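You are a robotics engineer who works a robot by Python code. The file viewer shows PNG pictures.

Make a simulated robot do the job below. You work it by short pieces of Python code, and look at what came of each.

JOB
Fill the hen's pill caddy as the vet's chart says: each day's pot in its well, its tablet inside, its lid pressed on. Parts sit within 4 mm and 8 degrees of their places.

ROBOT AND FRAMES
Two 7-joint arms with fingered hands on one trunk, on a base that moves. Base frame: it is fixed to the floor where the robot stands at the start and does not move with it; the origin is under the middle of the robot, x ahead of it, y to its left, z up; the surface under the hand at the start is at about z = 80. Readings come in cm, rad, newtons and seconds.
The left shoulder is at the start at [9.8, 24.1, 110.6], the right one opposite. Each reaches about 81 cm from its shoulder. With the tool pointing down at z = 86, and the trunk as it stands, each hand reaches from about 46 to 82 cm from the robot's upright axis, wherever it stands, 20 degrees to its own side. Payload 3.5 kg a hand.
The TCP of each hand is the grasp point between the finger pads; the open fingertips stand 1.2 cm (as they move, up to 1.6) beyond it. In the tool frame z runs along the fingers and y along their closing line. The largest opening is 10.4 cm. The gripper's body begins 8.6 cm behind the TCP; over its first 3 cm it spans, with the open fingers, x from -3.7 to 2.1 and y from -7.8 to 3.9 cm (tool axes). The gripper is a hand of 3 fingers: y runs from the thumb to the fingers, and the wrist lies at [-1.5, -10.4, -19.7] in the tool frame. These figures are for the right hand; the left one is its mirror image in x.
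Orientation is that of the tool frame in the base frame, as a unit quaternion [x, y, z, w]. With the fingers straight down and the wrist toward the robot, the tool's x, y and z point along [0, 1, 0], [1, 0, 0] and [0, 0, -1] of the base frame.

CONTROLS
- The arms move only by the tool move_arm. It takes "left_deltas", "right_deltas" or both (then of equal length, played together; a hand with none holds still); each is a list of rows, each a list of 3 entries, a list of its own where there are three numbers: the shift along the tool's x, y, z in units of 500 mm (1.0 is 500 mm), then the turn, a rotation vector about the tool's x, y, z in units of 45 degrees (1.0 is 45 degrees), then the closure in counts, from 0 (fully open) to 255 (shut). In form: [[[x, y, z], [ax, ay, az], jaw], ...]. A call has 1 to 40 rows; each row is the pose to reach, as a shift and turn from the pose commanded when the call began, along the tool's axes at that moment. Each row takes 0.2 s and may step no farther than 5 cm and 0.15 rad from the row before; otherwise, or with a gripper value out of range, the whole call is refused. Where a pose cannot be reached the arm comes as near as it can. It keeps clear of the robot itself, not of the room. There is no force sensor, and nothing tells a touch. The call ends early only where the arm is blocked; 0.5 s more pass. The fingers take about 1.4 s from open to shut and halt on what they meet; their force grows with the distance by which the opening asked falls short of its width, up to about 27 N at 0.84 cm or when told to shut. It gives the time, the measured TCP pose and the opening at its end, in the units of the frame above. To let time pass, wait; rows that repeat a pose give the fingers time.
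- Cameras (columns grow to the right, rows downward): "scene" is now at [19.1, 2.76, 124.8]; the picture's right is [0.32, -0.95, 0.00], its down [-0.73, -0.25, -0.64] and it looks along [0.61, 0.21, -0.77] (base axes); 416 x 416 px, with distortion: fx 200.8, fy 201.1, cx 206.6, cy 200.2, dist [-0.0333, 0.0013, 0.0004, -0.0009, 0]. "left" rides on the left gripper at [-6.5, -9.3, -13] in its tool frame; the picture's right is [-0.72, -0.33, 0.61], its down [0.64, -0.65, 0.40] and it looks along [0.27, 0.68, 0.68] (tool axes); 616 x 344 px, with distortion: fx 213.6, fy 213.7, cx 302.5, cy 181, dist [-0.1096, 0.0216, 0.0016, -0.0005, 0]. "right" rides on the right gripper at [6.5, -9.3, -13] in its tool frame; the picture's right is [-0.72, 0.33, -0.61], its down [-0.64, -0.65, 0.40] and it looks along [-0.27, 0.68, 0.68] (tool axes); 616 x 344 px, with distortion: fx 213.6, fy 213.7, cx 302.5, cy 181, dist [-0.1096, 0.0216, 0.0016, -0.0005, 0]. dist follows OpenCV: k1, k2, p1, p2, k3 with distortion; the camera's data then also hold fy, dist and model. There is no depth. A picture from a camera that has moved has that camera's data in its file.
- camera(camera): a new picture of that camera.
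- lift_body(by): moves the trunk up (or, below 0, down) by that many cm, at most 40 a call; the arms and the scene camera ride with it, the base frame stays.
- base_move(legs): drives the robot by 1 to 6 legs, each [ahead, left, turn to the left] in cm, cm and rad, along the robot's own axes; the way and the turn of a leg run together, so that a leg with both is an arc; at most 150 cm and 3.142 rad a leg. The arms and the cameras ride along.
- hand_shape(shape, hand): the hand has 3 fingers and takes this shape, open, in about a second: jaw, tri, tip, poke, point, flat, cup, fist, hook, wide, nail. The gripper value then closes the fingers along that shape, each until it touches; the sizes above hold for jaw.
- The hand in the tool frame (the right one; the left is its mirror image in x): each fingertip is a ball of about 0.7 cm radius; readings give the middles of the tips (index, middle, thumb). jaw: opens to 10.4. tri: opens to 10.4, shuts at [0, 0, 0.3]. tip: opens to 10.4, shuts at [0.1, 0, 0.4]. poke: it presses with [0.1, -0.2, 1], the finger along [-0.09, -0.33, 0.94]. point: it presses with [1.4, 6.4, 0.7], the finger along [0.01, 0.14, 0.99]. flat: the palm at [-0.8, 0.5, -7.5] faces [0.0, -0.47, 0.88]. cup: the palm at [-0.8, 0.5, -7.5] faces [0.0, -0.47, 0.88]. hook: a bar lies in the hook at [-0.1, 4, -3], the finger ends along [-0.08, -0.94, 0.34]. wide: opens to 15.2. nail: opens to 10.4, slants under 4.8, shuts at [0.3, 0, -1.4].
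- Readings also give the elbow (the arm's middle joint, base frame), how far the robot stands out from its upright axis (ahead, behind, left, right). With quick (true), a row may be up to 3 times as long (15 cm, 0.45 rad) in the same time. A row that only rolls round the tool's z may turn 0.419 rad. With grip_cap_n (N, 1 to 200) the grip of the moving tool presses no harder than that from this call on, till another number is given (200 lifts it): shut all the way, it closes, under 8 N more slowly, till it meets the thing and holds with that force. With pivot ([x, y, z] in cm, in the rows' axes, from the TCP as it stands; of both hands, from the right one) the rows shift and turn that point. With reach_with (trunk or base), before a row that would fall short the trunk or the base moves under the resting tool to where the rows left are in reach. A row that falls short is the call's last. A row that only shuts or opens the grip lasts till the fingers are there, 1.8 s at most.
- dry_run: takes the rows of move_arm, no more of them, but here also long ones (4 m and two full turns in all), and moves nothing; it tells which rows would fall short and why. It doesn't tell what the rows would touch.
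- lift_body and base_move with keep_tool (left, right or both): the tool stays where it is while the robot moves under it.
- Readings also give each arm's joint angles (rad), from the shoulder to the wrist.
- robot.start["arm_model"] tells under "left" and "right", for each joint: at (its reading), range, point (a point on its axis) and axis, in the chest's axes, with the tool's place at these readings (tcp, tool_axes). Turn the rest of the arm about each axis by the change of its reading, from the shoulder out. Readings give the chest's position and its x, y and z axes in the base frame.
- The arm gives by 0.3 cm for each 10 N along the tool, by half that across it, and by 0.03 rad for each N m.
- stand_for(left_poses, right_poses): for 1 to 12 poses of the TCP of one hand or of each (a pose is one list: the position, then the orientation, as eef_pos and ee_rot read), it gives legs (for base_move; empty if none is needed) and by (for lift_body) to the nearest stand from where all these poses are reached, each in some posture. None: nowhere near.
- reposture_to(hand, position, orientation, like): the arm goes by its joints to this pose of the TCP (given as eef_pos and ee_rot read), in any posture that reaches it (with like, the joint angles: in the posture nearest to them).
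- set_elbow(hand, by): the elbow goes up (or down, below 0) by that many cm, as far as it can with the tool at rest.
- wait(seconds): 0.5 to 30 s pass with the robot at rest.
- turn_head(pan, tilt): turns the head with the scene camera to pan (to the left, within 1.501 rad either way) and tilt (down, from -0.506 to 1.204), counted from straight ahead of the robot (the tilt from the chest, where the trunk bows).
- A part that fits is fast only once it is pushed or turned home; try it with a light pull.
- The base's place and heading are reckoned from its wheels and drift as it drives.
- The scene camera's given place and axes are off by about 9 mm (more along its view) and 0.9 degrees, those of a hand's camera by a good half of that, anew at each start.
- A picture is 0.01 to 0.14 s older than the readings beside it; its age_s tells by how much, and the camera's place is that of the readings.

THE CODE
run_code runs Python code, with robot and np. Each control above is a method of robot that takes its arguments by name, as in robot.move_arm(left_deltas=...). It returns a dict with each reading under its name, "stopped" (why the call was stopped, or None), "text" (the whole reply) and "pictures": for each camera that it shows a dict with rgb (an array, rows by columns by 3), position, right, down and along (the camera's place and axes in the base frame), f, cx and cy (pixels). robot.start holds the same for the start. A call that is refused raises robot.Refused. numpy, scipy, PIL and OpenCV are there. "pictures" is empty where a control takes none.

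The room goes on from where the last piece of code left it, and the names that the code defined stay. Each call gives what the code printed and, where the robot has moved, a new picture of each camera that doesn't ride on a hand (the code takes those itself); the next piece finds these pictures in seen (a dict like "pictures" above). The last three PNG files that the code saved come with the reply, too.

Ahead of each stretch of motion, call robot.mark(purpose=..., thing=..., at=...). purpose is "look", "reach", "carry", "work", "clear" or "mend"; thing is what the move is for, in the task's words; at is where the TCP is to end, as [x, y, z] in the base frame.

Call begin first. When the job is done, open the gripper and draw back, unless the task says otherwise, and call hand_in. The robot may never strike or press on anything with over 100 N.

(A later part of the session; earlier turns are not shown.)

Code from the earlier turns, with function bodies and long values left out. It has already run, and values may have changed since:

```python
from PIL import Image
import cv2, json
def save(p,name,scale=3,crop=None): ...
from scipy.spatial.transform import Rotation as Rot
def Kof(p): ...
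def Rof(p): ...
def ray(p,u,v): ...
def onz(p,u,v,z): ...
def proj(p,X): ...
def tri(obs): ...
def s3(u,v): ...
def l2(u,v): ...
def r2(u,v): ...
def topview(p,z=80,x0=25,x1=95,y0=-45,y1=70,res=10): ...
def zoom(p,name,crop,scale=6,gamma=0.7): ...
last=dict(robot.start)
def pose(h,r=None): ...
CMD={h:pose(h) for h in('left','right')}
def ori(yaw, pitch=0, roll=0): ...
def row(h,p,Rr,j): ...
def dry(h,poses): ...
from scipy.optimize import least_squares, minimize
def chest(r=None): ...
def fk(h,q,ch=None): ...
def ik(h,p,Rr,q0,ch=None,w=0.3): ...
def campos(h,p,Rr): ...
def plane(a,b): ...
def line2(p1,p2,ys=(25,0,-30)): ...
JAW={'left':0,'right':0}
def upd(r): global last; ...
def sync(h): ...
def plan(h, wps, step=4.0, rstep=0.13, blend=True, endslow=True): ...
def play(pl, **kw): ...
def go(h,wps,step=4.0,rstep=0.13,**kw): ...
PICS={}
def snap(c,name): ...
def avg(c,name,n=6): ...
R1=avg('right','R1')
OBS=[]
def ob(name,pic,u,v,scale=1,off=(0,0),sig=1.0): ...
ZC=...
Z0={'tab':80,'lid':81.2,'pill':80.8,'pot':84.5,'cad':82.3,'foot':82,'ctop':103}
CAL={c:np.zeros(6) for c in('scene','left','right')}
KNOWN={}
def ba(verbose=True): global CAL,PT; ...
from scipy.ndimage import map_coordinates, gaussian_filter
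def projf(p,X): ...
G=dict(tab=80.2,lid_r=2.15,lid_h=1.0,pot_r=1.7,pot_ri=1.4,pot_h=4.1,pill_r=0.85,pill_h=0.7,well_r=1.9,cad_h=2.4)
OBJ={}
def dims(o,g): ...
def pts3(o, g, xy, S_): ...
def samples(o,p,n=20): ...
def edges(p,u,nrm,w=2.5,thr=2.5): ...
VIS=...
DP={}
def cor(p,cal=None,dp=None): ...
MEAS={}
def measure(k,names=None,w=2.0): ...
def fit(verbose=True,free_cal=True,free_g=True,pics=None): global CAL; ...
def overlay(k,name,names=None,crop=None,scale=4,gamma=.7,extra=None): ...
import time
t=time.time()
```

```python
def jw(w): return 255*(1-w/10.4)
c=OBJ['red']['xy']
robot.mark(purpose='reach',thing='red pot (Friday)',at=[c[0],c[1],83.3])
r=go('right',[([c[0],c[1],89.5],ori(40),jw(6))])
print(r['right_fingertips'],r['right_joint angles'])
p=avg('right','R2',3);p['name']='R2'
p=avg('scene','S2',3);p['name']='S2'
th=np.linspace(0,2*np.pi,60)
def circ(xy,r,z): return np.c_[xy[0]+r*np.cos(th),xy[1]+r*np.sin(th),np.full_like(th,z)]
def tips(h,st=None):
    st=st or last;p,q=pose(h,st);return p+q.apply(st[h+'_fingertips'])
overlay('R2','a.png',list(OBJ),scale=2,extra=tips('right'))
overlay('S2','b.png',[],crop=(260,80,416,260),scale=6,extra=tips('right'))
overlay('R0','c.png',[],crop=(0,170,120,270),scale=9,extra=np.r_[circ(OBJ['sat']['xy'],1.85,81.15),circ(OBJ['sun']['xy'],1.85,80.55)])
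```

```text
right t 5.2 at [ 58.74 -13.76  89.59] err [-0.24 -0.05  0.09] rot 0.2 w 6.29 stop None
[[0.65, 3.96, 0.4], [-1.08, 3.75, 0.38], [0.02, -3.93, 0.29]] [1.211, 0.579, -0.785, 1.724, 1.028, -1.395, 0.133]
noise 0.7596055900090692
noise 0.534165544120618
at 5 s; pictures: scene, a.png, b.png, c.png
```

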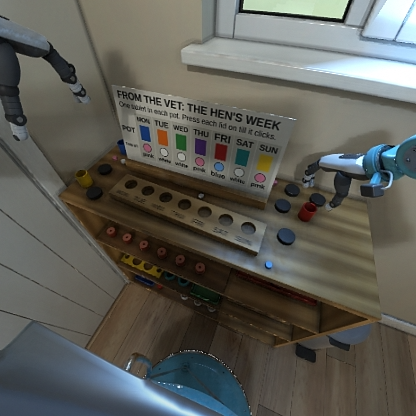

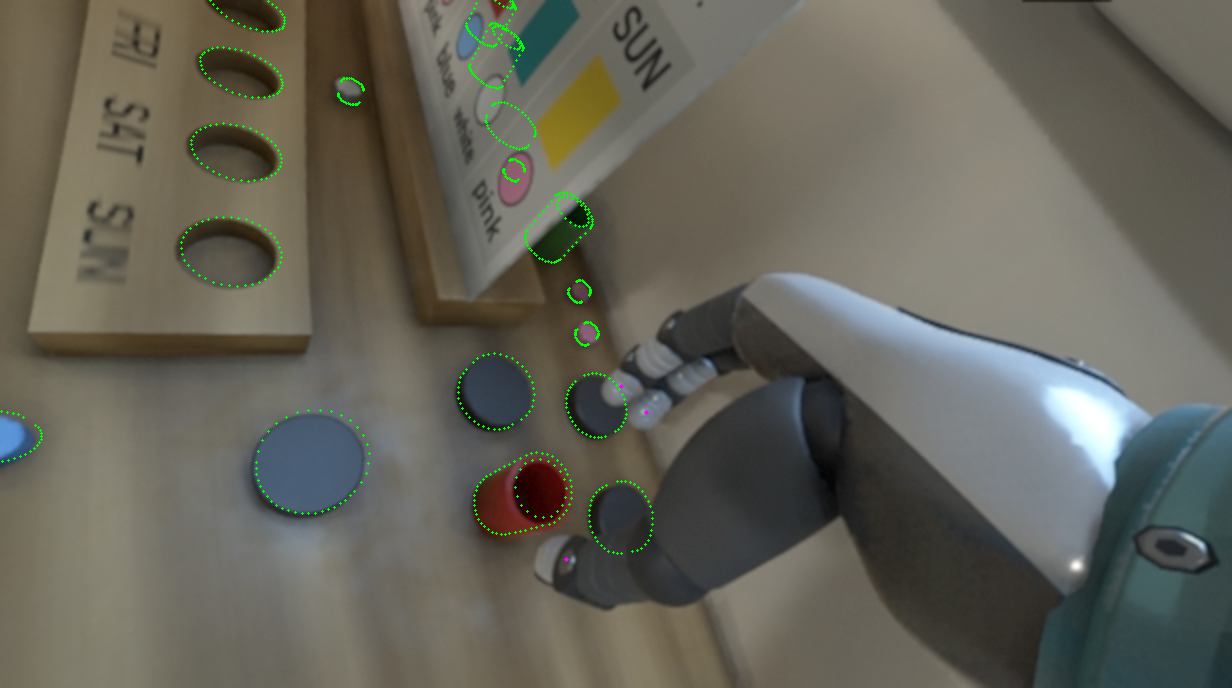

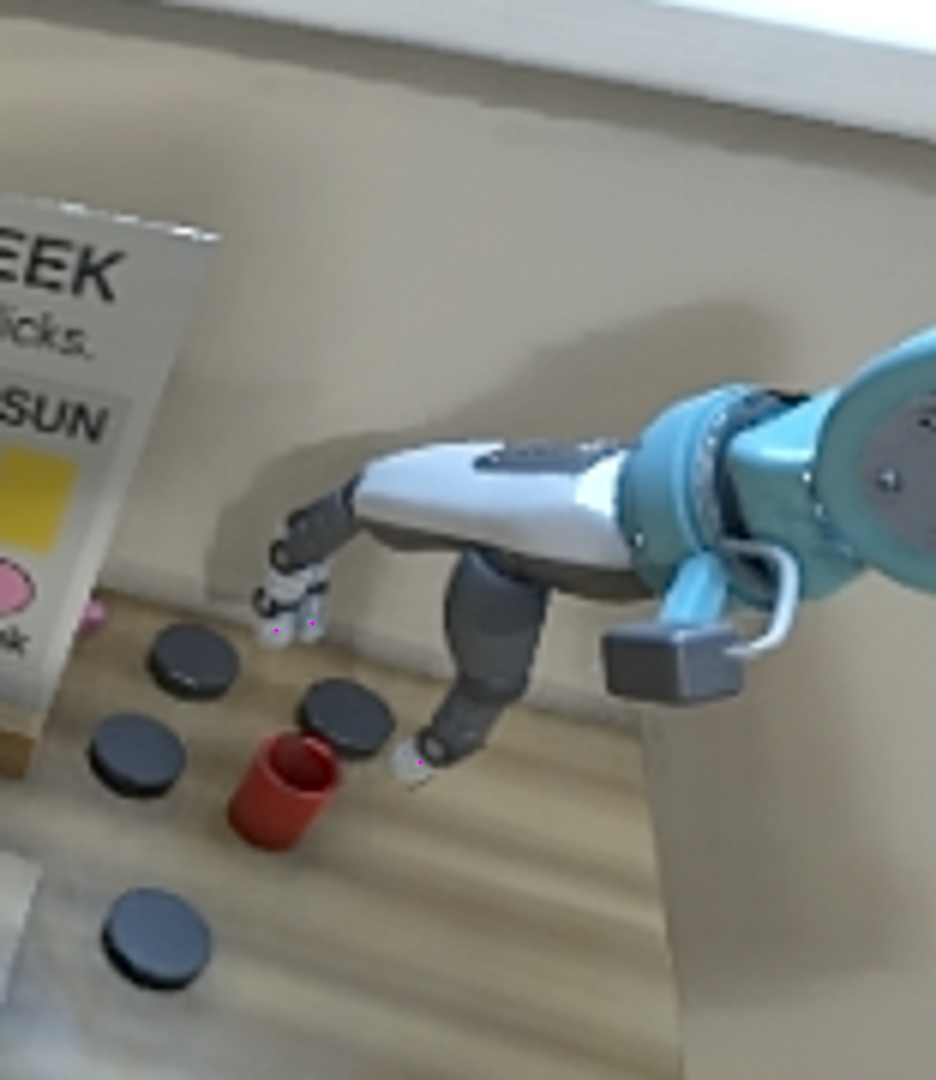

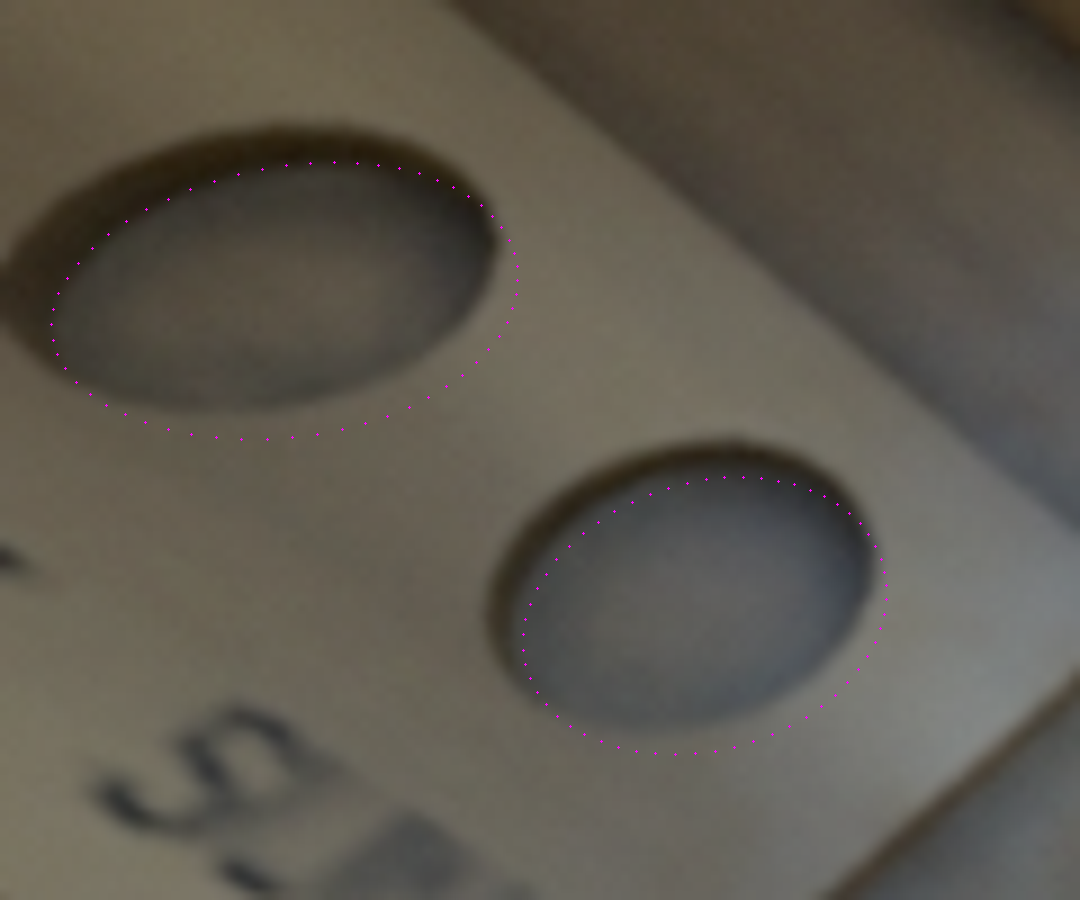

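```python
DPS=np.array([.04,.04,.04,.002,.002,.002])
def fit(verbose=True,iters=12,show=None):
    keys=[k for k in MEAS if len(MEAS[k][0])>3];names=sorted({n for _,n in keys});pk=sorted({k for k,_ in keys});gk=list(G);cams=list(CAL)
    a=18+len(gk);b=a+6*len(pk);N=b+2*len(names)
    for k in pk: DP.setdefault(k,np.zeros(6))
    for it in range(iters):
        H=np.zeros((N,N));g=np.zeros(N);med={}
        for ik_,k in enumerate(pk):
            p=PICS[k];P=cor(p);ns=[n for kk,n in keys if kk==k]
            Xs=[pts3(OBJ[n],G,OBJ[n]['xy'],MEAS[k,n][0]) for n in ns];X=np.concatenate(Xs)
            e=np.concatenate([MEAS[k,n][1] for n in ns]);nr=np.concatenate([MEAS[k,n][2] for n in ns])
            u=projf(P,X);d=((u-e)*nr).sum(1);med[k]=np.median(np.abs(d))
            JX=np.stack([((projf(P,X+1e-4*v)-u)*nr).sum(1)/1e-4 for v in np.eye(3)],1)
            JC=np.stack([((projf(cor(p,None,{k:DP[k]+1e-5*v}),X)-u)*nr).sum(1)/1e-5 for v in np.eye(6)],1)
            J=np.zeros((len(d),N));ci=cams.index(p['cam']);J[:,6*ci:6*ci+6]=JC;J[:,a+6*ik_:a+6*ik_+6]=JC
            s=0
            for n,x in zip(ns,Xs):
                sl=slice(s,s+len(x));s+=len(x);j=b+2*names.index(n);J[sl,j:j+2]=JX[sl,:2]
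                for gi,q in enumerate(gk):
                    if q=='tab' or q.startswith(OBJ[n]['kind'][:3]) or (q=='cad_h' and OBJ[n]['kind']=='well'):
                        J[sl,18+gi]=((pts3(OBJ[n],{**G,q:G[q]+1},OBJ[n]['xy'],MEAS[k,n][0])-x)*JX[sl]).sum(1)
            w=1.56/(1+(d/.4)**2);H+=J.T@(J*w[:,None]);g+=J.T@(w*d)
            sg=DPS*p.get('dpmul',1)
            i=np.arange(a+6*ik_,a+6*ik_+6);H[i,i]+=1/sg**2;g[i]+=DP[k]/sg**2
        for ci,c in enumerate(cams):
            sg=np.array([.5,.5,.8,.01,.01,.01])*(1 if c=='scene' else .6);i=np.arange(6*ci,6*ci+6);H[i,i]+=1/sg**2;g[i]+=CAL[c]/sg**2
        H[18,18]+=4;g[18]+=4*(G['tab']-80)
        dx=-np.linalg.solve(H+1e-3*np.eye(N),g)*(1.3 if it>1 else 1)
        for ci,c in enumerate(cams): CAL[c]=CAL[c]+dx[6*ci:6*ci+6]
        for gi,q in enumerate(gk): G[q]+=dx[18+gi]
        for i,k in enumerate(pk): DP[k]=DP[k]+dx[a+6*i:a+6*i+6]
        for i,n in enumerate(names): OBJ[n]['xy']=OBJ[n]['xy']+dx[b+2*i:b+2*i+2]
    if verbose:
        for c in CAL: print(c,CAL[c][:3],np.degrees(CAL[c][3:]))
        print({k:round(float(v),2) for k,v in G.items()})
        for k in sorted(pk,key=list(PICS).index)[-5:]: print(k,'dp',DP[k][:3],np.degrees(DP[k][3:]),'med',round(med[k],2))
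        print({n:np.round(OBJ[n]['xy'],2).tolist() for n in (show or names)})
def add(k,names,show=None,w=3):
    VIS[k]=list(names);PICS[k]['name']=k
    measure(k,w=w);fit(False,8);measure(k,w=2);fit(False,6);measure(k,w=1.5);fit(True,8,show or names)
t=time.time()
add('R2',['lidA','lidB','red','whiteM','pink1','pink2','sun','sat','fri'],show=[n for n in OBJ if any(kk[1]==n for kk in MEAS)])
print(time.time()-t)
overlay('R2','a.png',crop=(80,10,350,290),scale=4,extra=tips('right'))
```

```text
scene [ 1.37 -0.24 -0.27] [-0.06  0.18 -0.94]
left [ 0.22 -0.1  -0.65] [-0.26  0.01  0.26]
right [-0.19 -0.78  0.54] [-0.33  0.07  0.14]
{'tab': 80.22, 'lid_r': 2.19, 'lid_h': 1.09, 'pot_r': 1.75, 'pot_ri': 1.42, 'pot_h': 4.15, 'pill_r': 0.72, 'pill_h': 0.96, 'well_r': 1.84, 'cad_h': 2.39}
S0 dp [ 0.01 -0.   -0.  ] [-0.    0.01 -0.04] med 0.13
L0 dp [ 0. -0. -0.] [-0.03  0.    0.03] med 0.12
R0 dp [-0.    0.01 -0.02] [-0.06 -0.03 -0.01] med 0.16
R1 dp [-0.01 -0.   -0.01] [-0.08 -0.05 -0.02] med 0.25
R2 dp [ 0.01 -0.02  0.04] [0.1  0.09 0.05] med 0.13
{'lidA': [50.41, -9.45], 'lidB': [60.3, -7.57], 'lidC': [67.46, -9.7], 'lidD': [66.18, -17.16], 'lidE': [55.65, 49.45], 'lidF': [45.8, 45.55], 'blue': [41.48, -6.41], 'whiteM': [55.66, 15.46], 'pinkL': [61.89, 49.97], 'whiteL': [61.47, 46.26], 'pink1': [69.81, -0.66], 'pink2': [69.04, -4.2], 'red': [58.97, -13.78], 'yel': [48.69, 51.2], 'bluepot': [66.69, 49.02], 'green': [68.46, 4.03], 'mon': [51.4, 35.95], 'tue': [50.9, 29.99], 'wed': [50.39, 24.02], 'thu': [49.87, 18.06], 'fri': [49.35, 12.1], 'sat': [48.85, 6.12], 'sun': [48.35, 0.16]}
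1.2994863986968994
at 5 s; pictures: a.png
```

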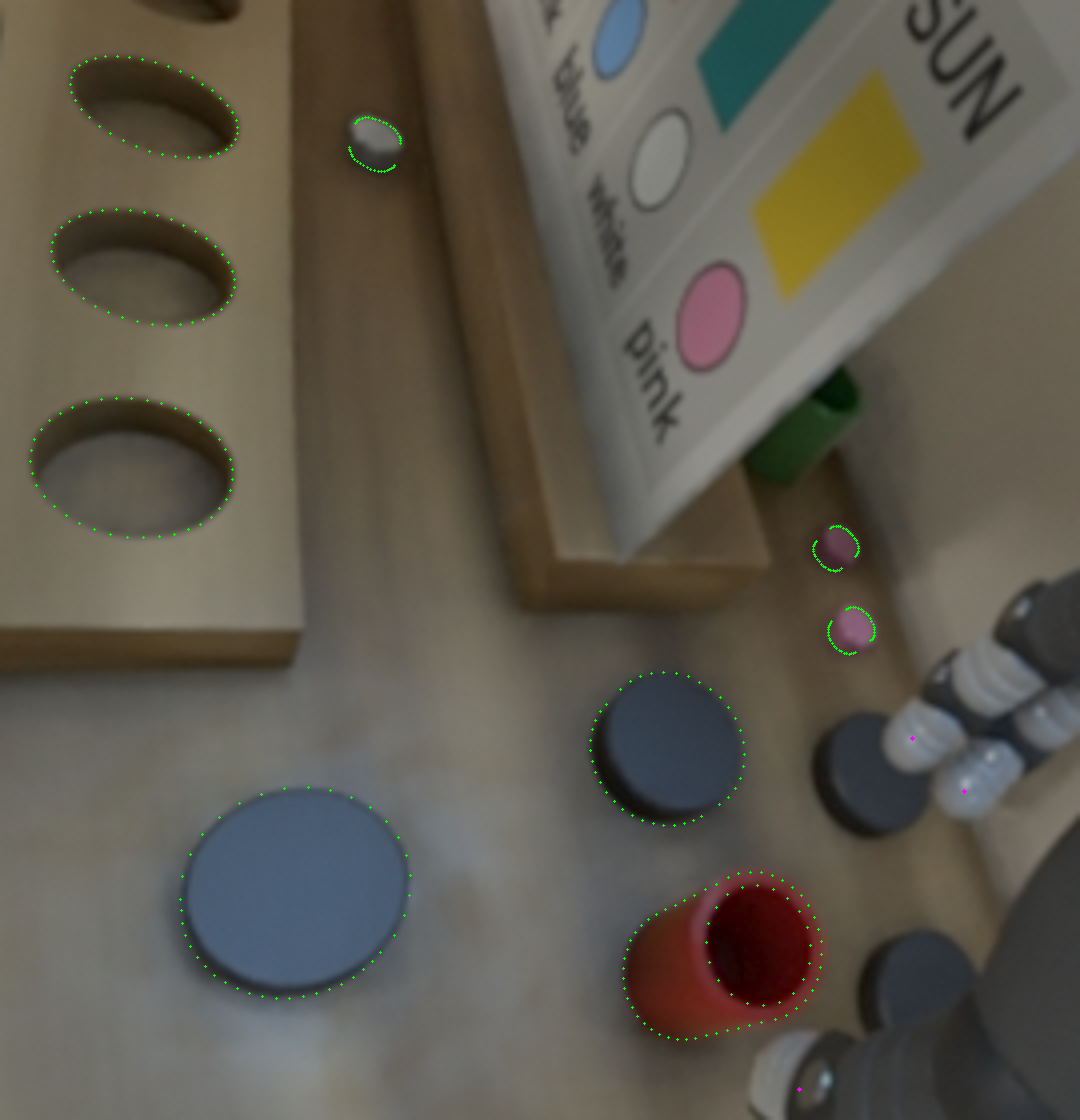

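```python
def off(h): return pose(h)[0]-CMD[h][0]
c=OBJ['red']['xy'];Rr=ori(40)
tg=np.r_[c,83.0]-Rr.apply([-0.2,0,0])-off('right')
r=go('right',[(tg,Rr,jw(5),2.2)])
r=go('right',[(None,None,255)],grip_cap_n=10)
print(r['right_fingertips'])
p=avg('right','R3',3);p['name']='R3'
overlay('R3','a.png',['red','lidA','lidB'],crop=(150,100,400,320),scale=4,extra=tips('right'))
```

```text
right t 6.3 at [ 59.03 -13.52  82.93] err [-0.05  0.05  0.02] rot 0.2 w 5.04 stop None
right t 7.6 at [ 59.03 -13.5   82.97] err [-0.05  0.07  0.06] rot 0.2 w 2.86 stop None
[[0.53, 1.99, 0.34], [-1.04, 2.11, 0.38], [-0.08, -2.52, 0.28]]
noise 3.907356884115804
at 8 s; pictures: scene, a.png
```

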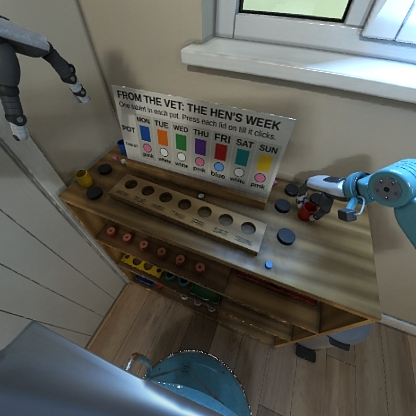

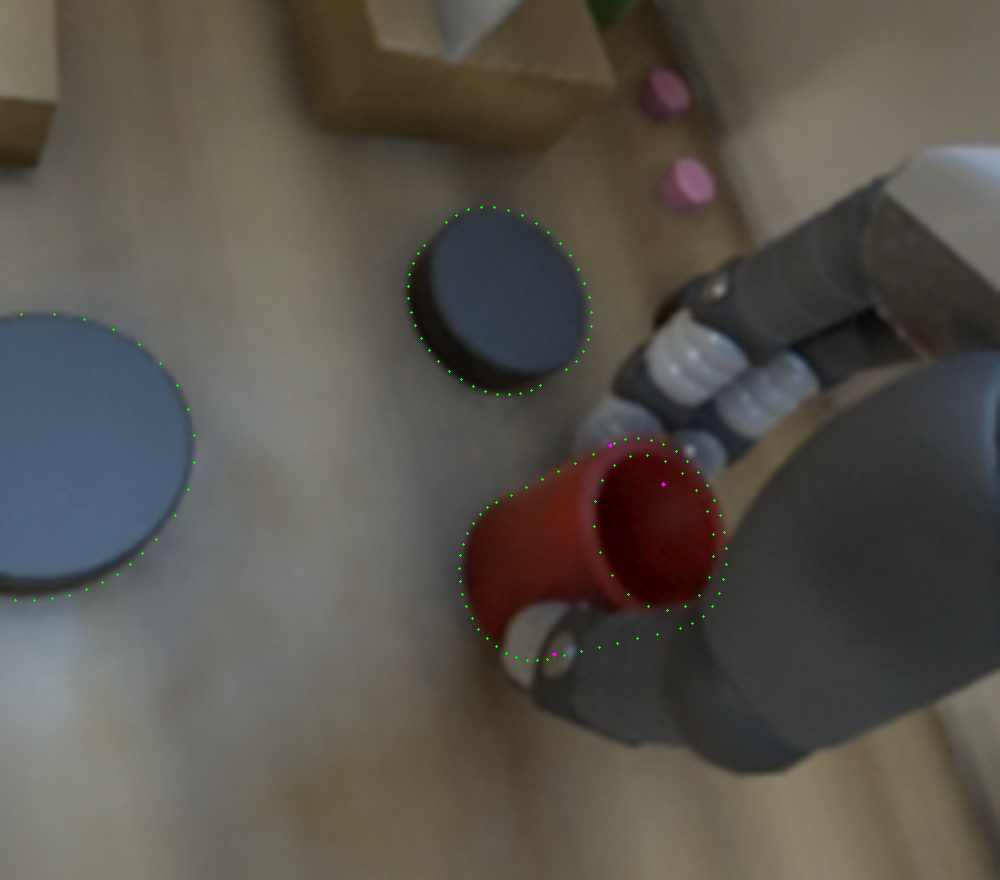

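```python
p=cor(PICS['S2']);P_,Q_=pose('right',p['state'])
def bp(u,v,xt):
    d=Q_.inv().apply(ray(p,(u+.5)/6-.5+260,(v+.5)/6-.5+80));o=Q_.inv().apply(p['position']-P_);return o+d*(xt-o[0])/d[0]
for n,a in dict(tip=(276,630,.6),dip=(265,598,1.3),pip=(282,553,1.5),mcp=(358,495,1.6),palmtop=(470,443,-1),thumbbase=(497,570,.5),thumbmid=(487,670,0),thumbip=(432,747,.8),cam=(672,665,6.5),camTL=(603,628,7),camBR=(742,695,6.5),flange=(680,490,-1.5),fl_top=(720,385,-1.5),j6cap=(890,480,0),cable=(790,590,5)).items(): print(n,bp(*a))
print('cam in tool',Q_.inv().apply(p['position']-P_))
Sc=cor(PICS['S0'])
print('door floor',onz(Sc,388/3,848/3,0),onz(Sc,258/3,1045/3,0),'wall floor',onz(Sc,1145/3,975/3,0),onz(Sc,1247/3,1003/3,0))
Lc=cor(PICS['L0']);print(onz(Lc,806/2,612/2,0),onz(Lc,848/2,686/2,0))
R1c=cor(PICS['R1'])
print('door knob',onz(R1c,650/2.4,123/2.4,100))
def ony(p,u,v,y):
    d=ray(p,u,v);o=p['position'];return o+d*(y-o[1])/d[1]
for y in(54,56,58,60): print(y,ony(R1c,650/2.4,123/2.4,y),'corner',ony(Sc,230/3,0,y),ony(Sc,330/3,270/3,y),ony(R1c,885/2.4,225/2.4,y))
print(tri([(Sc,608/3,127/3),(Lc,535/2,42/2)]))
```

```text
tip [0.6  3.89 0.2 ]
dip [ 1.3   4.6  -1.25]
pip [ 1.5   4.72 -3.68]
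mcp [ 1.6   2.92 -8.05]
palmtop [ -1.     1.77 -10.56]
thumbbase [ 0.5  -2.34 -8.64]
thumbmid [ 0.   -3.87 -5.05]
thumbip [ 0.8  -4.33 -1.62]
cam [  6.5  -10.35 -14.29]
camTL [  7.    -8.69 -14.18]
camBR [  6.5  -11.95 -14.87]
flange [ -1.5   -4.58 -13.27]
fl_top [ -1.5   -3.63 -16.38]
j6cap [  0.    -9.09 -17.49]
cable [  5.   -10.67 -16.68]
cam in tool [ 36.89 -20.28 -35.46]
door floor [41.14 57.    0.  ] [ 5.09 59.54  0.  ] wall floor [ 67.28 -86.74   0.  ] [  68.22 -104.71    0.  ]
[40.5  57.54  0.  ] [23.3 58.   0. ]
door knob [ 46.59 -16.78 100.  ]
54 [ 33.98  54.   102.02] corner [ 72.72  54.   120.18] [74.18 54.   98.23] [ 73.33  54.   118.27]
56 [ 33.63  56.   102.07] corner [ 74.74  56.   119.99] [76.26 56.   97.21] [ 73.82  56.   118.68]
58 [ 33.27  58.   102.13] corner [ 76.76  58.   119.8 ] [78.34 58.   96.18] [ 74.32  58.   119.08]
60 [ 32.91  60.   102.19] corner [ 78.79  60.   119.61] [80.42 60.   95.16] [ 74.81  60.   119.49]
(array([ 74.7 ,  21.81, 113.93]), [array([ 0.1, -3.2]), array([2.6, 2.7])])
at 8 s; pictures: none, as the robot has not moved
```

```python
def capsule(a,b,r,n=4,nm=''):
    a,b=np.array(a,float),np.array(b,float);r0,r1=(r,r) if np.isscalar(r) else r
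    return [(a+(b-a)*t,r0+(r1-r0)*t,nm) for t in np.linspace(0,1,n)]
def hand_sph(h,w,shape='jaw'):
    y=w/2+.7;S_=[]
    zt=0.35 if shape!='nail' else (-1.4-.7+1.75*min(w,4.8)/4.8 )
    for x in(.6,-1.1):
        xx=x*1.3 if x<0 else x*1.6
        pip=[xx,2.6+.55*y,-3.7-(.8 if shape=='nail' else 0)]
        S_+=capsule([x,y,zt],pip,(.72,.95),5,'finger')+capsule(pip,[xx,2.7,-8],1.0,4,'finger')
    tm=[0,-2.2-.45*y,-5]
    S_+=capsule([0,-y,zt],tm,(.75,1.4),5,'thumb')+capsule(tm,[0,-2.5,-8.5],1.7,3,'thumb')
    for x in(.2,-1.9): S_+=capsule([x,1.9,-8.4],[x-.3,-3.5,-12.3],(1.8,2.2),5,'palm')
    S_+=[(np.array([-1.5,-5.6,-13.4]),3.7,'flange'),(np.array([-1.5,-7.6,-16]),3.6,'flange'),(np.array([-1.5,-10.4,-19.7]),4.4,'wrist'),(np.array([6.5,-10.1,-13.9]),2.2,'cam'),(np.array([4,-9,-14.5]),1.8,'cam'),(np.array([5,-10.7,-16.2]),1,'cam')]
    P=np.array([s[0] for s in S_]);
    if h=='left': P[:,0]*=-1
    return P,np.array([s[1] for s in S_]),[s[2] for s in S_]
def box(c,half,R_):
    c=np.array(c,float);half=np.array(half,float);M=R_.as_matrix()
    def f(P):
        q=np.abs((P-c)@M)-half;return np.linalg.norm(np.maximum(q,0),axis=1)+np.minimum(q.max(1),0)
    return f
def rz(d): return Rot.from_euler('z',d,degrees=True)
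W={}
W['table']=box([56.1,11.9,40.05],[16.6,42.8,40.05],rz(-2.4))
W['wall']=lambda P:(72.5+.04*P[:,1]-P[:,0])
W['lwall']=lambda P:(54.8-.042*(P[:,0]-74)+np.clip((38-P[:,0])/3,0,1)*1.0-P[:,1])
W['sill']=box([76.3,-35,111.4],[10,60,1.9],rz(-2.4))
W['knob']=lambda P:np.linalg.norm(P-[33.5,55.5,102],axis=1)-3.2
W['caddy']=box([48.75,18.15,81.3],[4.2,21.8,1.25],rz(-4.9))
def set_chart(dx=0,dy=0,yaw=-1.8):
    c=np.array([61.45+dx,20.1+dy,80.1]);Z=rz(yaw)
    W['foot']=box(c+[0,0,1.55],[3.55,23,1.55],Z)
    W['board']=box(c+Z.apply([-0.05,0,14]),[.3,23.1,11.0],Z*Rot.from_euler('y',8.3,degrees=True))
set_chart()
def cyl(o):
    r,z0,z1=dims(o,G)
    def f(P):
        a=np.linalg.norm(P[:,:2]-o['xy'],axis=1)-r;b=np.abs(P[:,2]-(z0+z1)/2)-(z1-z0)/2
        return np.hypot(np.maximum(a,0),np.maximum(b,0))+np.minimum(np.maximum(a,b),0)
    return f
GONE=set()
def clear(h,p,Rr,w,shape='jaw',skip=(),q=None,ch=None):
    P,r,nm=hand_sph(h,w,shape);P=Rr.apply(P)+p
    if q is not None:
        pts=fk(h,q,ch)[2];A=capsule(pts[5],pts[3],(4.0,4.8),8,'forearm')+capsule(pts[3],pts[1],4.8,6,'upper')
        P=np.r_[P,[a[0] for a in A]];r=np.r_[r,[a[1] for a in A]];nm=nm+[a[2] for a in A]
    out={}
    for k,f in list(W.items())+[(n,cyl(o)) for n,o in OBJ.items() if o['kind']!='well' and n not in GONE]:
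        if k in skip: continue
        d=f(P)-r;i=d.argmin();out[k]=(round(float(d[i]),1),nm[i])
    return out
def check(h,pl,w=None,shape='jaw',skip=(),lim=2.0,arm=True):
    q=np.array(last[h+'_joint angles']);best={};emax=0
    for i,(p,Rr,j) in enumerate(pl):
        if arm: q,e=ik(h,p,Rr,q);emax=max(emax,e)
        for k,v in clear(h,p,Rr,w if w is not None else 10.4*(1-j/255),shape,skip,q if arm else None).items():
            if k not in best or v[0]<best[k][0]: best[k]=(*v,i)
    print(h,len(pl),'rows; ikerr',round(emax,2),'q',q,{k:v for k,v in sorted(best.items(),key=lambda x:x[1][0]) if v[0]<lim})
def spline(h,wps,step=4.0,rstep=.13,ease=True):
    # smooth path through corner-rounded waypoints, eased at both ends
    pl=plan(h,wps,step/8,rstep/8);pl=[[CMD[h][0],CMD[h][1],JAW[h]]]+pl
    P=np.array([x[0] for x in pl]);Q=np.array([x[1].as_quat() for x in pl]);J=np.array([x[2] for x in pl],float)
    for i in range(1,len(Q)):
        if Q[i]@Q[i-1]<0: Q[i]*=-1
    A=np.c_[P,Q,J];k=5
    E=np.r_[np.repeat(A[:1],k,0),A,np.repeat(A[-1:],k,0)]
    E2=np.r_[np.repeat(A[:1],2*k,0),A,np.repeat(A[-1:],2*k,0)]
    B=np.stack([np.convolve(E2[:,c],np.ones(2*k+1)/(2*k+1),'valid') for c in range(8)],1)
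    n=int(np.ceil((len(B)-1)/8));out=[]
    for t in np.linspace(0,len(B)-1,n+1)[1:]:
        i=min(int(t),len(B)-2);x=B[i]+(B[i+1]-B[i])*(t-i);out.append([x[:3],Rot.from_quat(x[3:7]),float(np.clip(x[7],0,255))])
    return out
add('R3',['lidA','lidB','pink1','pink2'])
for k in [k for k in MEAS if k[1]=='red']: pass
c=OBJ['fri']['xy'];Rr=ori(30)
HELD=np.array([-0.25,-0.2,0])
tg=np.r_[c,86.6]-Rr.apply(HELD)
pl=spline('right',[(CMD['right'][0]+[0,0,4.5],),([52,-8,89],),([49.5,4,89],Rr),(tg,Rr)])
check('right',pl,3,skip=['red'])
```

```text
scene [ 1.31 -0.22 -0.38] [-0.04  0.18 -0.93]
left [ 0.14 -0.04 -0.74] [-0.27 -0.02  0.28]
right [-0.2  -0.77  0.45] [-0.3   0.12  0.14]
{'tab': 80.17, 'lid_r': 2.19, 'lid_h': 1.11, 'pot_r': 1.75, 'pot_ri': 1.42, 'pot_h': 4.17, 'pill_r': 0.73, 'pill_h': 0.98, 'well_r': 1.85, 'cad_h': 2.42}
L0 dp [ 0.   -0.   -0.01] [-0.03 -0.    0.03] med 0.12
R0 dp [-0.    0.01 -0.02] [-0.07 -0.04  0.  ] med 0.16
R1 dp [-0.02 -0.   -0.01] [-0.1  -0.08 -0.  ] med 0.24
R2 dp [ 0.   -0.03  0.07] [0.08 0.08 0.06] med 0.13
R3 dp [ 0.01  0.01 -0.03] [ 0.05  0.06 -0.04] med 0.13
{'lidA': [50.39, -9.44], 'lidB': [60.31, -7.55], 'pink1': [69.8, -0.66], 'pink2': [69.07, -4.18]}
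right 11 rows; ikerr 0.0 q [ 1.23 -0.07 -1.13  1.66  0.48 -1.6   0.81] {}
at 8 s; pictures: none, as the robot has not moved
```

```python
robot.mark(purpose='carry',thing='red pot to the Friday well',at=[c[0],c[1],84.2])
r=play({'right':pl});print(r['right_fingertips'],r['right_joint angles'],r['chest position'])
p=avg('right','R4',3);p['name']='R4'
def heldxy(h,st=None):
    P_,Q_=pose(h,st);return P_+Q_.apply(HELD)
hp=heldxy('right');OBJ['held']=dict(kind='pot',xy=hp[:2],dz=hp[2]-82.97);GONE|={'held','red'}
overlay('R4','a.png',['held','fri','thu','wed','sat','whiteM'],crop=(150,80,400,330),scale=4,extra=tips('right'))
```

```text
right t 10.3 at [49.18 12.5  86.62] err [-0.19  0.01  0.02] rot 0.2 w 2.87 stop None
[[0.53, 1.99, 0.34], [-1.08, 2.14, 0.26], [0.06, -2.18, 0.26]] [1.302, -0.033, -1.211, 1.658, 0.559, -1.552, 0.887] [7.9, 0.02, 111.08]
noise 1.252752460928052
at 10 s; pictures: scene, a.png
```

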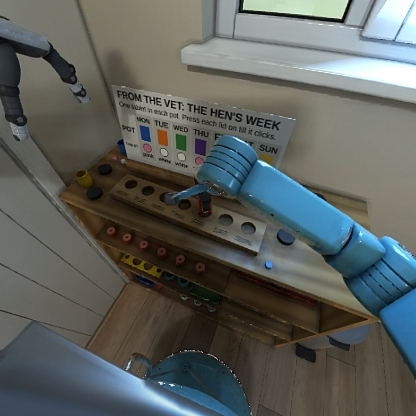

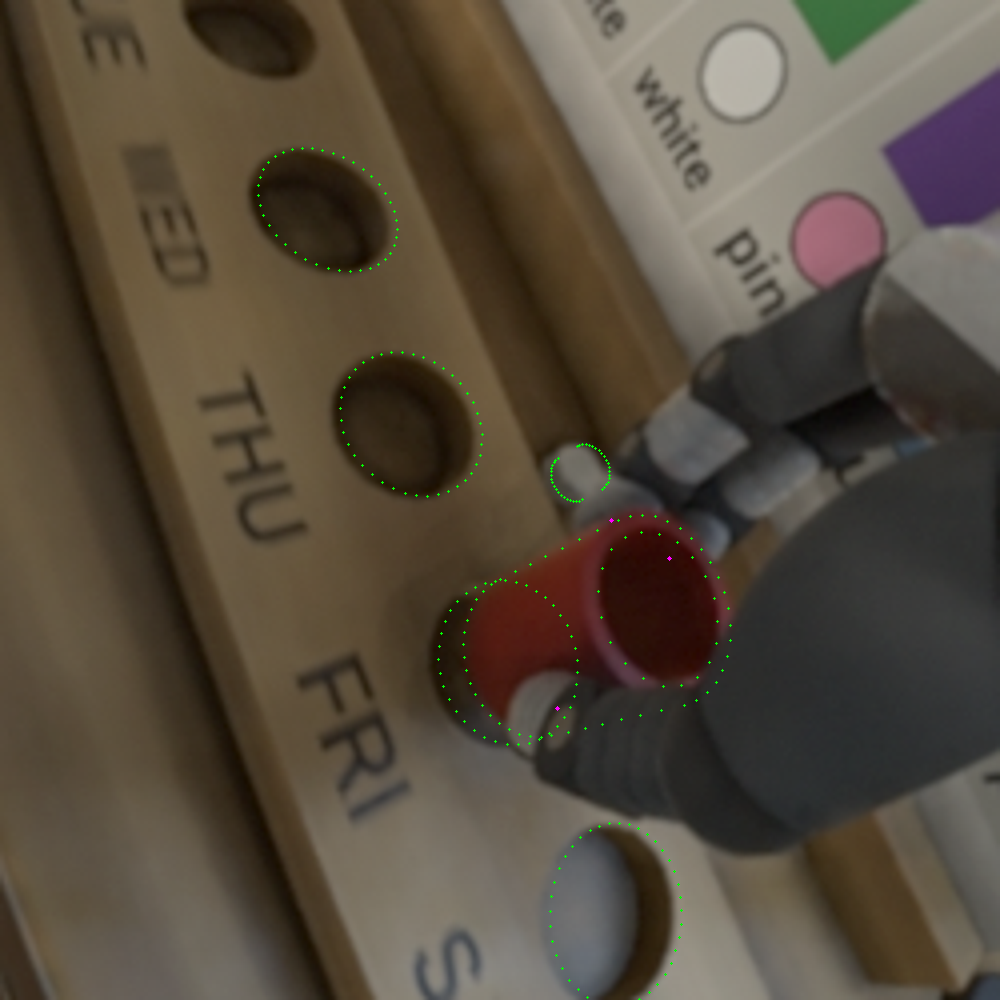

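```python
DPS=np.array([.1,.1,.1,.004,.004,.004])
def unocc(p,X,margin=0.15):
    ok=np.ones(len(X),bool);st=p['state'];o=p['position']
    for h in('left','right'):
        P,r,nm=hand_sph(h,st[h+'_gripper_width'],st[h+'_shape']);P_,Q_=pose(h,st);P=Q_.apply(P)+P_
        m=np.array([n not in('cam','wrist','flange') or p['cam']!=h for n in nm]);P=P[m];r=r[m]
        d=X-o;L_=np.linalg.norm(d,axis=1);d=d/L_[:,None];t=(P-o)@d.T
        dist=np.sqrt(np.maximum(((P-o)**2).sum(1)[:,None]-t**2,0))
        ok&=~((dist<r[:,None]+margin)&(t>0)&(t<L_[None]+0.0)).any(0)
    return ok
def unocc_obj(p,X,name):
    ok=np.ones(len(X),bool);o=p['position'];d=o-X;d/=np.linalg.norm(d,axis=1)[:,None]
    for n,ob_ in OBJ.items():
        if n==name or ob_['kind']=='well' or (n in GONE and n!='held') or (n=='held' and not ob_.get('on',True)): continue
        f=cyl(ob_)
        if np.linalg.norm(ob_['xy']-X[0,:2])>14: continue
        for s in np.arange(.3,12,.3): ok&=f(X+s*d)>0.1
    return ok
def measure(k,names=None,w=2.0):
    p=cor(PICS[k])
    for n in names or VIS[k]:
        S_,u,nr=samples(OBJ[n],p);e,ok=edges(p,u,nr,w);PICS[k]['sm']=p['sm']
        X=pts3(OBJ[n],G,OBJ[n]['xy'],S_);ok&=unocc(p,X)&unocc_obj(p,X,n)
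        MEAS[k,n]=(S_[ok],e[ok],nr[ok])
def fitone(k,n,tilt=False,ws=(3,2,1.5),freez=False,inner=True,verbose=True):
    # fits one object in one picture; returns xy (and the lean, top minus bottom)
    p=cor(PICS[k]);o=OBJ[n];lean=np.zeros(2)
    for w in ws:
        S_,u,nr=samples(o,p,30);X=pts3(o,G,o['xy'],S_);X[:,:2]+=(S_[:,1:2]-.5)*lean;u=projf(p,X)
        e,ok=edges(p,u,nr,w);PICS[k]['sm']=p['sm'];ok&=unocc(p,X)&unocc_obj(p,X,n)
        if not inner: ok&=S_[:,2]==0
        S_,e,nr=S_[ok],e[ok],nr[ok]
        def f(x):
            X=pts3(o,G,x[:2],S_);X[:,:2]+=(S_[:,1:2]-.5)*x[2:4];X[:,2]+=x[4]
            return np.r_[((projf(p,X)-e)*nr).sum(1),x[2:4]*(0.3 if tilt else 100),x[4]*(0.3 if freez else 100)]
        s=least_squares(f,np.r_[o['xy'],lean,0],loss='cauchy',f_scale=.5);o['xy']=s.x[:2];lean=s.x[2:4];o['dz']+=s.x[4]
    if verbose: print(n,'xy',o['xy'],'lean',lean,'dz',round(o['dz'],2),'n',ok.sum(),'med',round(np.median(np.abs(s.fun)),2))
    return o['xy'].copy(),lean
add('R4',['fri','thu','wed','tue','sat','sun'])
xy,lean=fitone('R4','held',True)
print('bottom',xy-lean/2,'well',OBJ['fri']['xy'])
overlay('R4','a.png',['held','fri','thu','sat'],crop=(220,150,360,330),scale=6)
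```

```text
scene [ 1.23 -0.12 -0.41] [-0.04  0.08 -0.91]
left [ 0.1   0.1  -0.75] [-0.28 -0.03  0.17]
right [-0.26 -0.73  0.49] [-0.17  0.09  0.09]
{'tab': 80.02, 'lid_r': 2.2, 'lid_h': 1.12, 'pot_r': 1.75, 'pot_ri': 1.42, 'pot_h': 4.18, 'pill_r': 0.73, 'pill_h': 0.99, 'well_r': 1.85, 'cad_h': 2.42}
R0 dp [-0.03  0.01 -0.04] [-0.1  -0.06  0.01] med 0.17
R1 dp [-0.03 -0.02 -0.06] [-0.24 -0.07 -0.02] med 0.24
R2 dp [-0.03 -0.05  0.12] [0.08 0.06 0.05] med 0.12
R3 dp [-0.01  0.01 -0.01] [ 0.09  0.03 -0.05] med 0.15
R4 dp [ 0.07 -0.04  0.01] [0.1  0.08 0.04] med 0.12
{'fri': [49.27, 12.27], 'thu': [49.78, 18.27], 'wed': [50.28, 24.26], 'tue': [50.79, 30.26], 'sat': [48.78, 6.27], 'sun': [48.28, 0.28]}
held xy [49.24 12.19] lean [-0.26 -0.08] dz 3.65 n 42 med 0.21
bottom [49.37 12.23] well [49.27 12.27]
at 10 s; pictures: a.png
```

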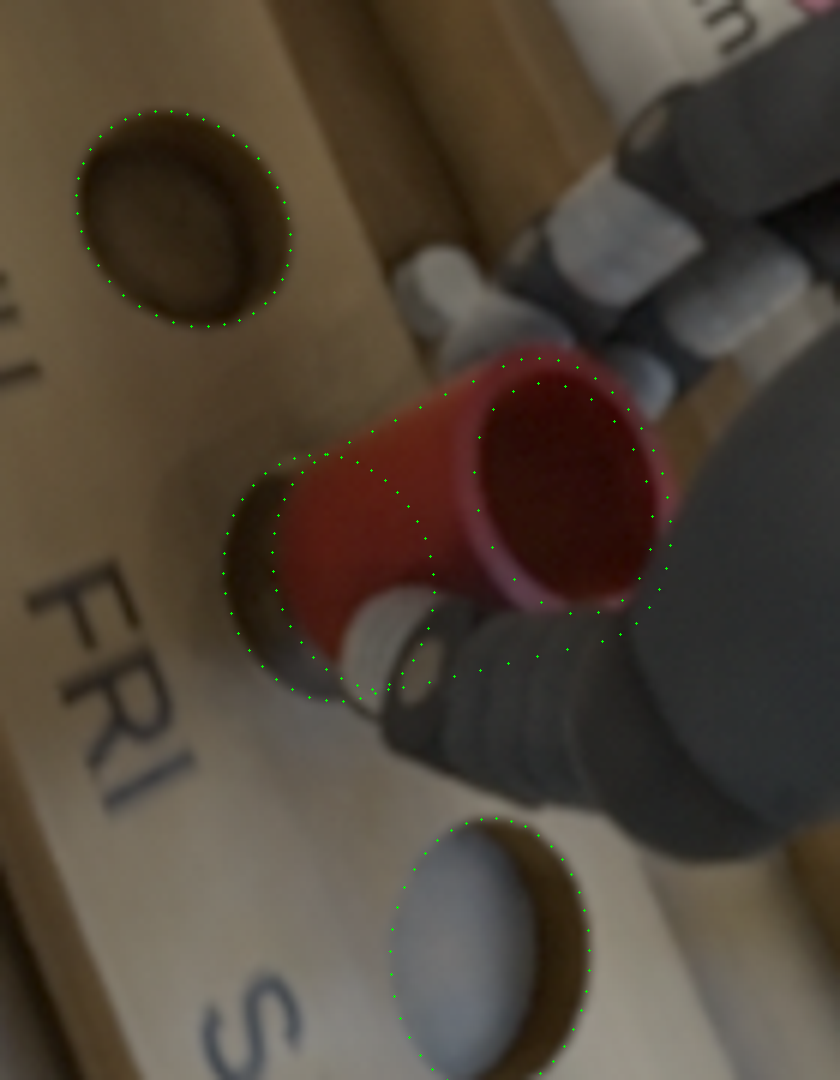

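```python
COL={'red':(1,-.6,-.4),'yellow':(.5,.5,-1),'blue':(-.7,-.3,1),'green':(-.6,1,-.4),'purple':(.2,-1,.8),'orange':(1,-.3,-.7),'teal':(-1,.5,.5),'pink':(.7,-1,.3),'white':(.2,.3,.5),'dark':(-.5,-.33,-.17)}
for n,c_ in dict(red='red',yel='yellow',bluepot='blue',green='green',purple='purple',orange='orange',blue='blue',pink1='pink',pink2='pink',pinkL='pink',whiteL='white',whiteM='white',whiteB='white',held='red').items(): OBJ[n]['col']=c_
def edges2(p,o,S_,u,nr,w=2.5,thr=1.5):
    if 'sm' not in p: p['sm']=[gaussian_filter(p['rgb'][...,c].astype(float),0.5) for c in range(3)]
    if o['kind'] in('well','lid','pill') and not o.get('signed'): return edges(p,u,nr,w)
    X=pts3(o,G,o['xy'],S_);cen=projf(p,np.c_[np.tile(o['xy'],(len(X),1)),X[:,2]])
    sg=np.sign(((u-cen)*nr).sum(1));nrm=nr*sg[:,None]
    s=np.arange(-w-.5,w+.51,.125);t=np.c_[-nrm[:,1],nrm[:,0]];pr=0
    for k in(-.6,0,.6):
        q=u[:,None]+s[None,:,None]*nrm[:,None]+k*t[:,None]
        pr=pr+np.stack([map_coordinates(c,[q[...,1],q[...,0]],order=3,mode='nearest',prefilter=False) for c in p['sm']],-1)/3
    d=pr[:,:-8]-pr[:,8:]
    g=np.where(S_[:,2:3]>0,-d.mean(-1),d@np.array(COL[o.get('col','dark')]));ss=s[4:-4]
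    i=np.argmax(g,1);H,W_=p['rgb'].shape[:2]
    ok=(i>0)&(i<len(ss)-1)&(g[np.arange(len(i)),i]>thr)&(u[:,0]>3)&(u[:,0]<W_-4)&(u[:,1]>3)&(u[:,1]<H-4)
    return u+ss[i][:,None]*nrm,ok
def measure(k,names=None,w=2.0):
    p=cor(PICS[k])
    for n in names or VIS[k]:
        S_,u,nr=samples(OBJ[n],p);e,ok=edges2(p,OBJ[n],S_,u,nr,w);PICS[k]['sm']=p['sm']
        X=pts3(OBJ[n],G,OBJ[n]['xy'],S_);ok&=unocc(p,X)&unocc_obj(p,X,n)
        MEAS[k,n]=(S_[ok],e[ok],nr[ok])
_pts3=pts3
def pts3(o,g,xy,S_):
    X=_pts3(o,g,xy,S_)
    if 'lean' in o:
        r,z0,z1=dims(o,g);l=o['lean']
        X[:,2]-=((X[:,:2]-xy)@l)/(z1-z0);X[:,:2]+=(S_[:,1:2]-.5)*l
    return X
def fitone(k,n,tilt=False,ws=(4,3,2),freez=False,inner=True,verbose=True):
    p=cor(PICS[k]);o=OBJ[n];o['lean']=np.zeros(2)
    for w in ws:
        S_,u,nr=samples(o,p,30);X=pts3(o,G,o['xy'],S_)
        e,ok=edges2(p,o,S_,u,nr,w);PICS[k]['sm']=p['sm'];ok&=unocc(p,X,0.0)&unocc_obj(p,X,n)
        if not inner: ok&=S_[:,2]==0
        S_,e,nr=S_[ok],e[ok],nr[ok]
        def f(x):
            X=pts3({**o,'lean':x[2:4]},G,x[:2],S_);X[:,2]+=x[4]
            return np.r_[((projf(p,X)-e)*nr).sum(1),x[2:4]*(0.5 if tilt else 100),x[4]*(0.3 if freez else 100)]
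        s=least_squares(f,np.r_[o['xy'],o['lean'],0],loss='cauchy',f_scale=.6);o['xy']=s.x[:2];o['lean']=s.x[2:4];o['dz']+=s.x[4]
    if verbose: print(n,'xy',o['xy'],'lean',o['lean'],'dz',round(o['dz'],2),'n',ok.sum(),'med',round(np.median(np.abs(s.fun)),2))
    return o['xy'].copy(),o['lean'].copy()
OBJ['held']['xy']=hp[:2].copy()
xy,lean=fitone('R4','held',True)
print('bottom',xy-lean/2,'well',OBJ['fri']['xy'],hp)
overlay('R4','a.png',['held','fri'],crop=(240,190,350,290),scale=8)
dz=OBJ['held']['dz'];xy,lean=fitone('R4','held',True,freez=True);OBJ['held']['dz']=dz
```

```text
held xy [49.4  12.28] lean [0.01 0.09] dz 3.65 n 63 med 0.14
bottom [49.39 12.24] well [49.27 12.27] [49.13 12.18 86.62]
held xy [49.23 12.28] lean [-0.05  0.08] dz 3.88 n 61 med 0.11
at 10 s; pictures: a.png
```

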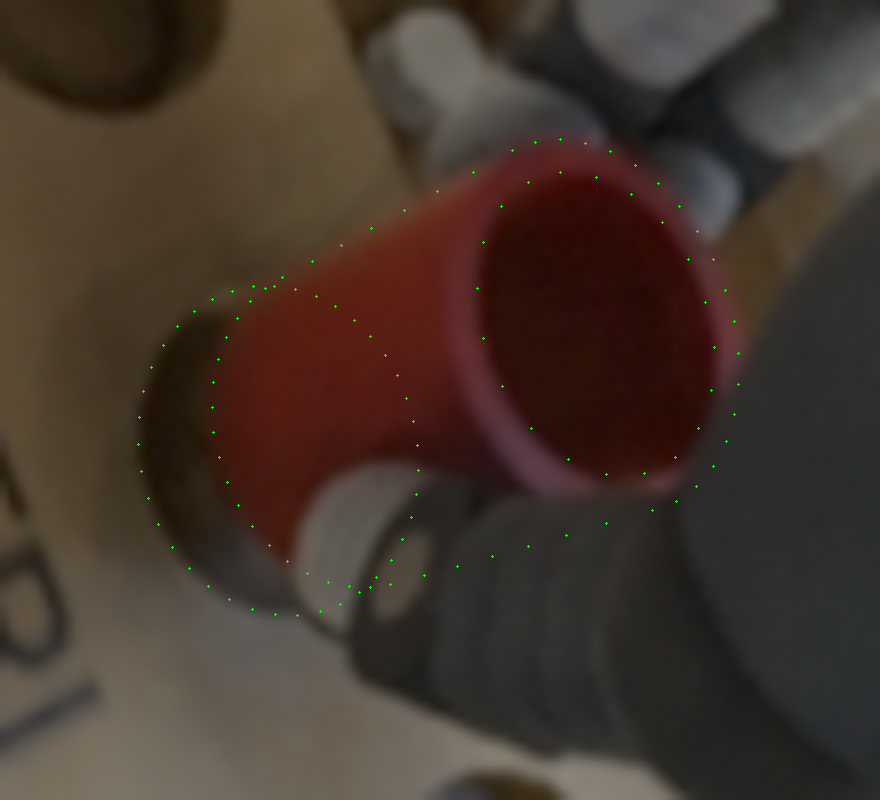

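```python
r=go('right',[(CMD['right'][0]+[-.06,.02,-2.55],None,None,0.7)]);print(r['right_fingertips'])
p=avg('right','R5',2);p['name']='R5'
GONE.add('held');OBJ['held']['on']=False
add('R5',['thu','wed','tue','sat','sun'])
OBJ['potF']=dict(kind='pot',xy=OBJ['fri']['xy'].copy(),dz=1.2,col='red',nobottom=True)
fitone('R5','potF',False,freez=True)
overlay('R5','a.png',['potF','fri'],crop=(240,190,350,290),scale=8)
```

```text
right t 11.5 at [49.03 12.5  83.91] err [-0.28 -0.01 -0.14] rot 0.3 w 2.87 stop None
[[0.53, 1.99, 0.34], [-1.08, 2.14, 0.26], [0.06, -2.18, 0.26]]
noise 0.4885875994160878
scene [ 1.25 -0.11 -0.35] [-0.04  0.09 -0.91]
left [ 0.16  0.07 -0.71] [-0.27 -0.03  0.17]
right [-0.26 -0.74  0.5 ] [-0.17  0.08  0.1 ]
{'tab': 80.04, 'lid_r': 2.19, 'lid_h': 1.11, 'pot_r': 1.75, 'pot_ri': 1.42, 'pot_h': 4.18, 'pill_r': 0.73, 'pill_h': 0.99, 'well_r': 1.85, 'cad_h': 2.41}
R1 dp [-0.03 -0.02 -0.05] [-0.25 -0.06 -0.03] med 0.24
R2 dp [-0.03 -0.03  0.12] [0.07 0.07 0.05] med 0.12
R3 dp [-0.    0.02 -0.02] [ 0.08  0.04 -0.05] med 0.15
R4 dp [0.1  0.   0.02] [0.08 0.1  0.03] med 0.12
R5 dp [-0.03 -0.08 -0.03] [ 0.07 -0.08  0.05] med 0.12
{'thu': [49.79, 18.21], 'wed': [50.29, 24.2], 'tue': [50.79, 30.19], 'sat': [48.78, 6.24], 'sun': [48.29, 0.25]}
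potF xy [49.   12.31] lean [0. 0.] dz 1.42 n 38 med 0.07
at 12 s; pictures: scene, a.png
```

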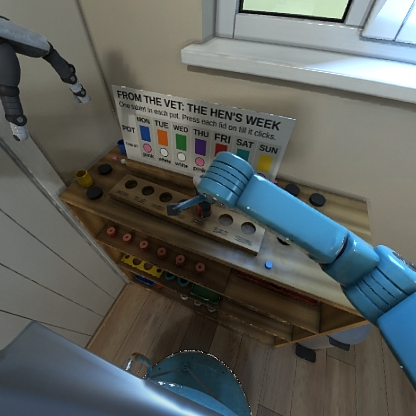

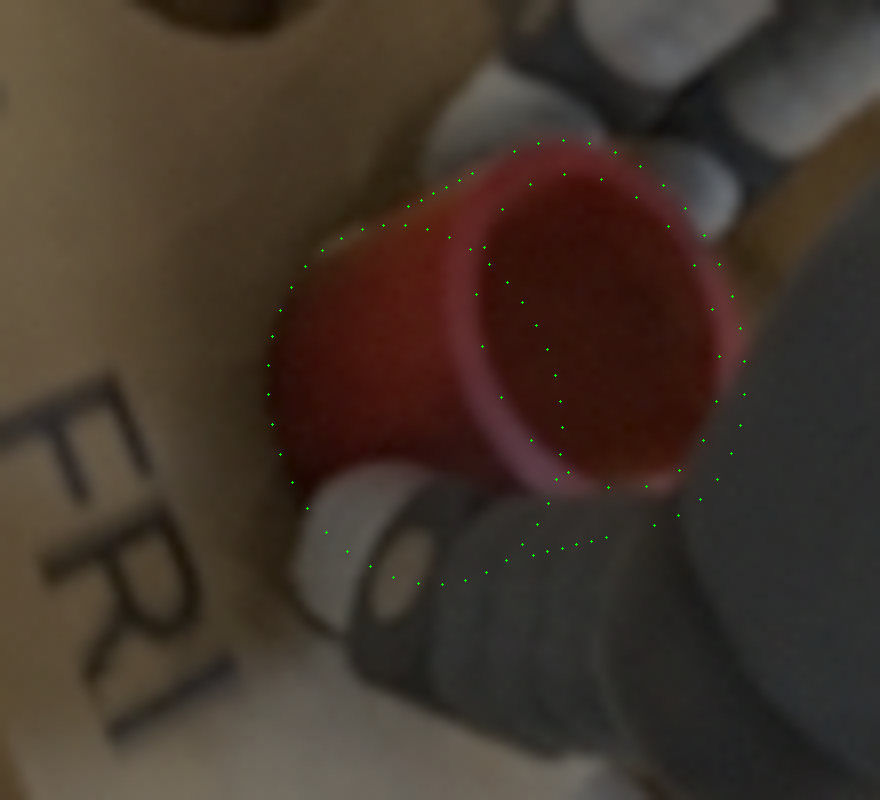

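```python
OBJ['potF']['xy']=OBJ['fri']['xy'].copy();OBJ['potF']['dz']=1.2
b=OBJ['blue']['xy'];print(b)
for yaw in(-30,-15,0,15,30,45,100,120):
    Rr=ori(yaw);p=np.r_[b,81.15]-Rr.apply([-.2,0,0])
    print(yaw,{k:v for k,v in clear('right',p,Rr,2.8).items() if v[0]<2},dry('right',[(p+[0,0,6],Rr),(p,Rr)]).split('\n')[0])
```

```text
[41.39 -6.35]
-30 {'table': (-0.0, 'thumb'), 'blue': (0.6, 'thumb')} every row is in reach
-15 {'table': (-0.0, 'thumb'), 'blue': (0.6, 'thumb')} every row is in reach
0 {'table': (-0.0, 'thumb'), 'caddy': (1.2, 'finger'), 'blue': (0.6, 'thumb')} every row is in reach
15 {'table': (-0.0, 'thumb'), 'caddy': (0.5, 'finger'), 'blue': (0.6, 'thumb')} every row is in reach
30 {'table': (-0.0, 'thumb'), 'caddy': (-0.0, 'finger'), 'blue': (0.6, 'thumb')} every row is in reach
45 {'table': (-0.0, 'thumb'), 'caddy': (-0.4, 'finger'), 'blue': (0.6, 'thumb')} every row is in reach
100 {'table': (-0.0, 'thumb'), 'caddy': (-0.0, 'finger'), 'blue': (0.6, 'thumb')} every row is in reach
120 {'table': (-0.0, 'thumb'), 'caddy': (1.0, 'finger'), 'blue': (0.6, 'thumb')} every row is in reach
at 12 s; pictures: scene
```

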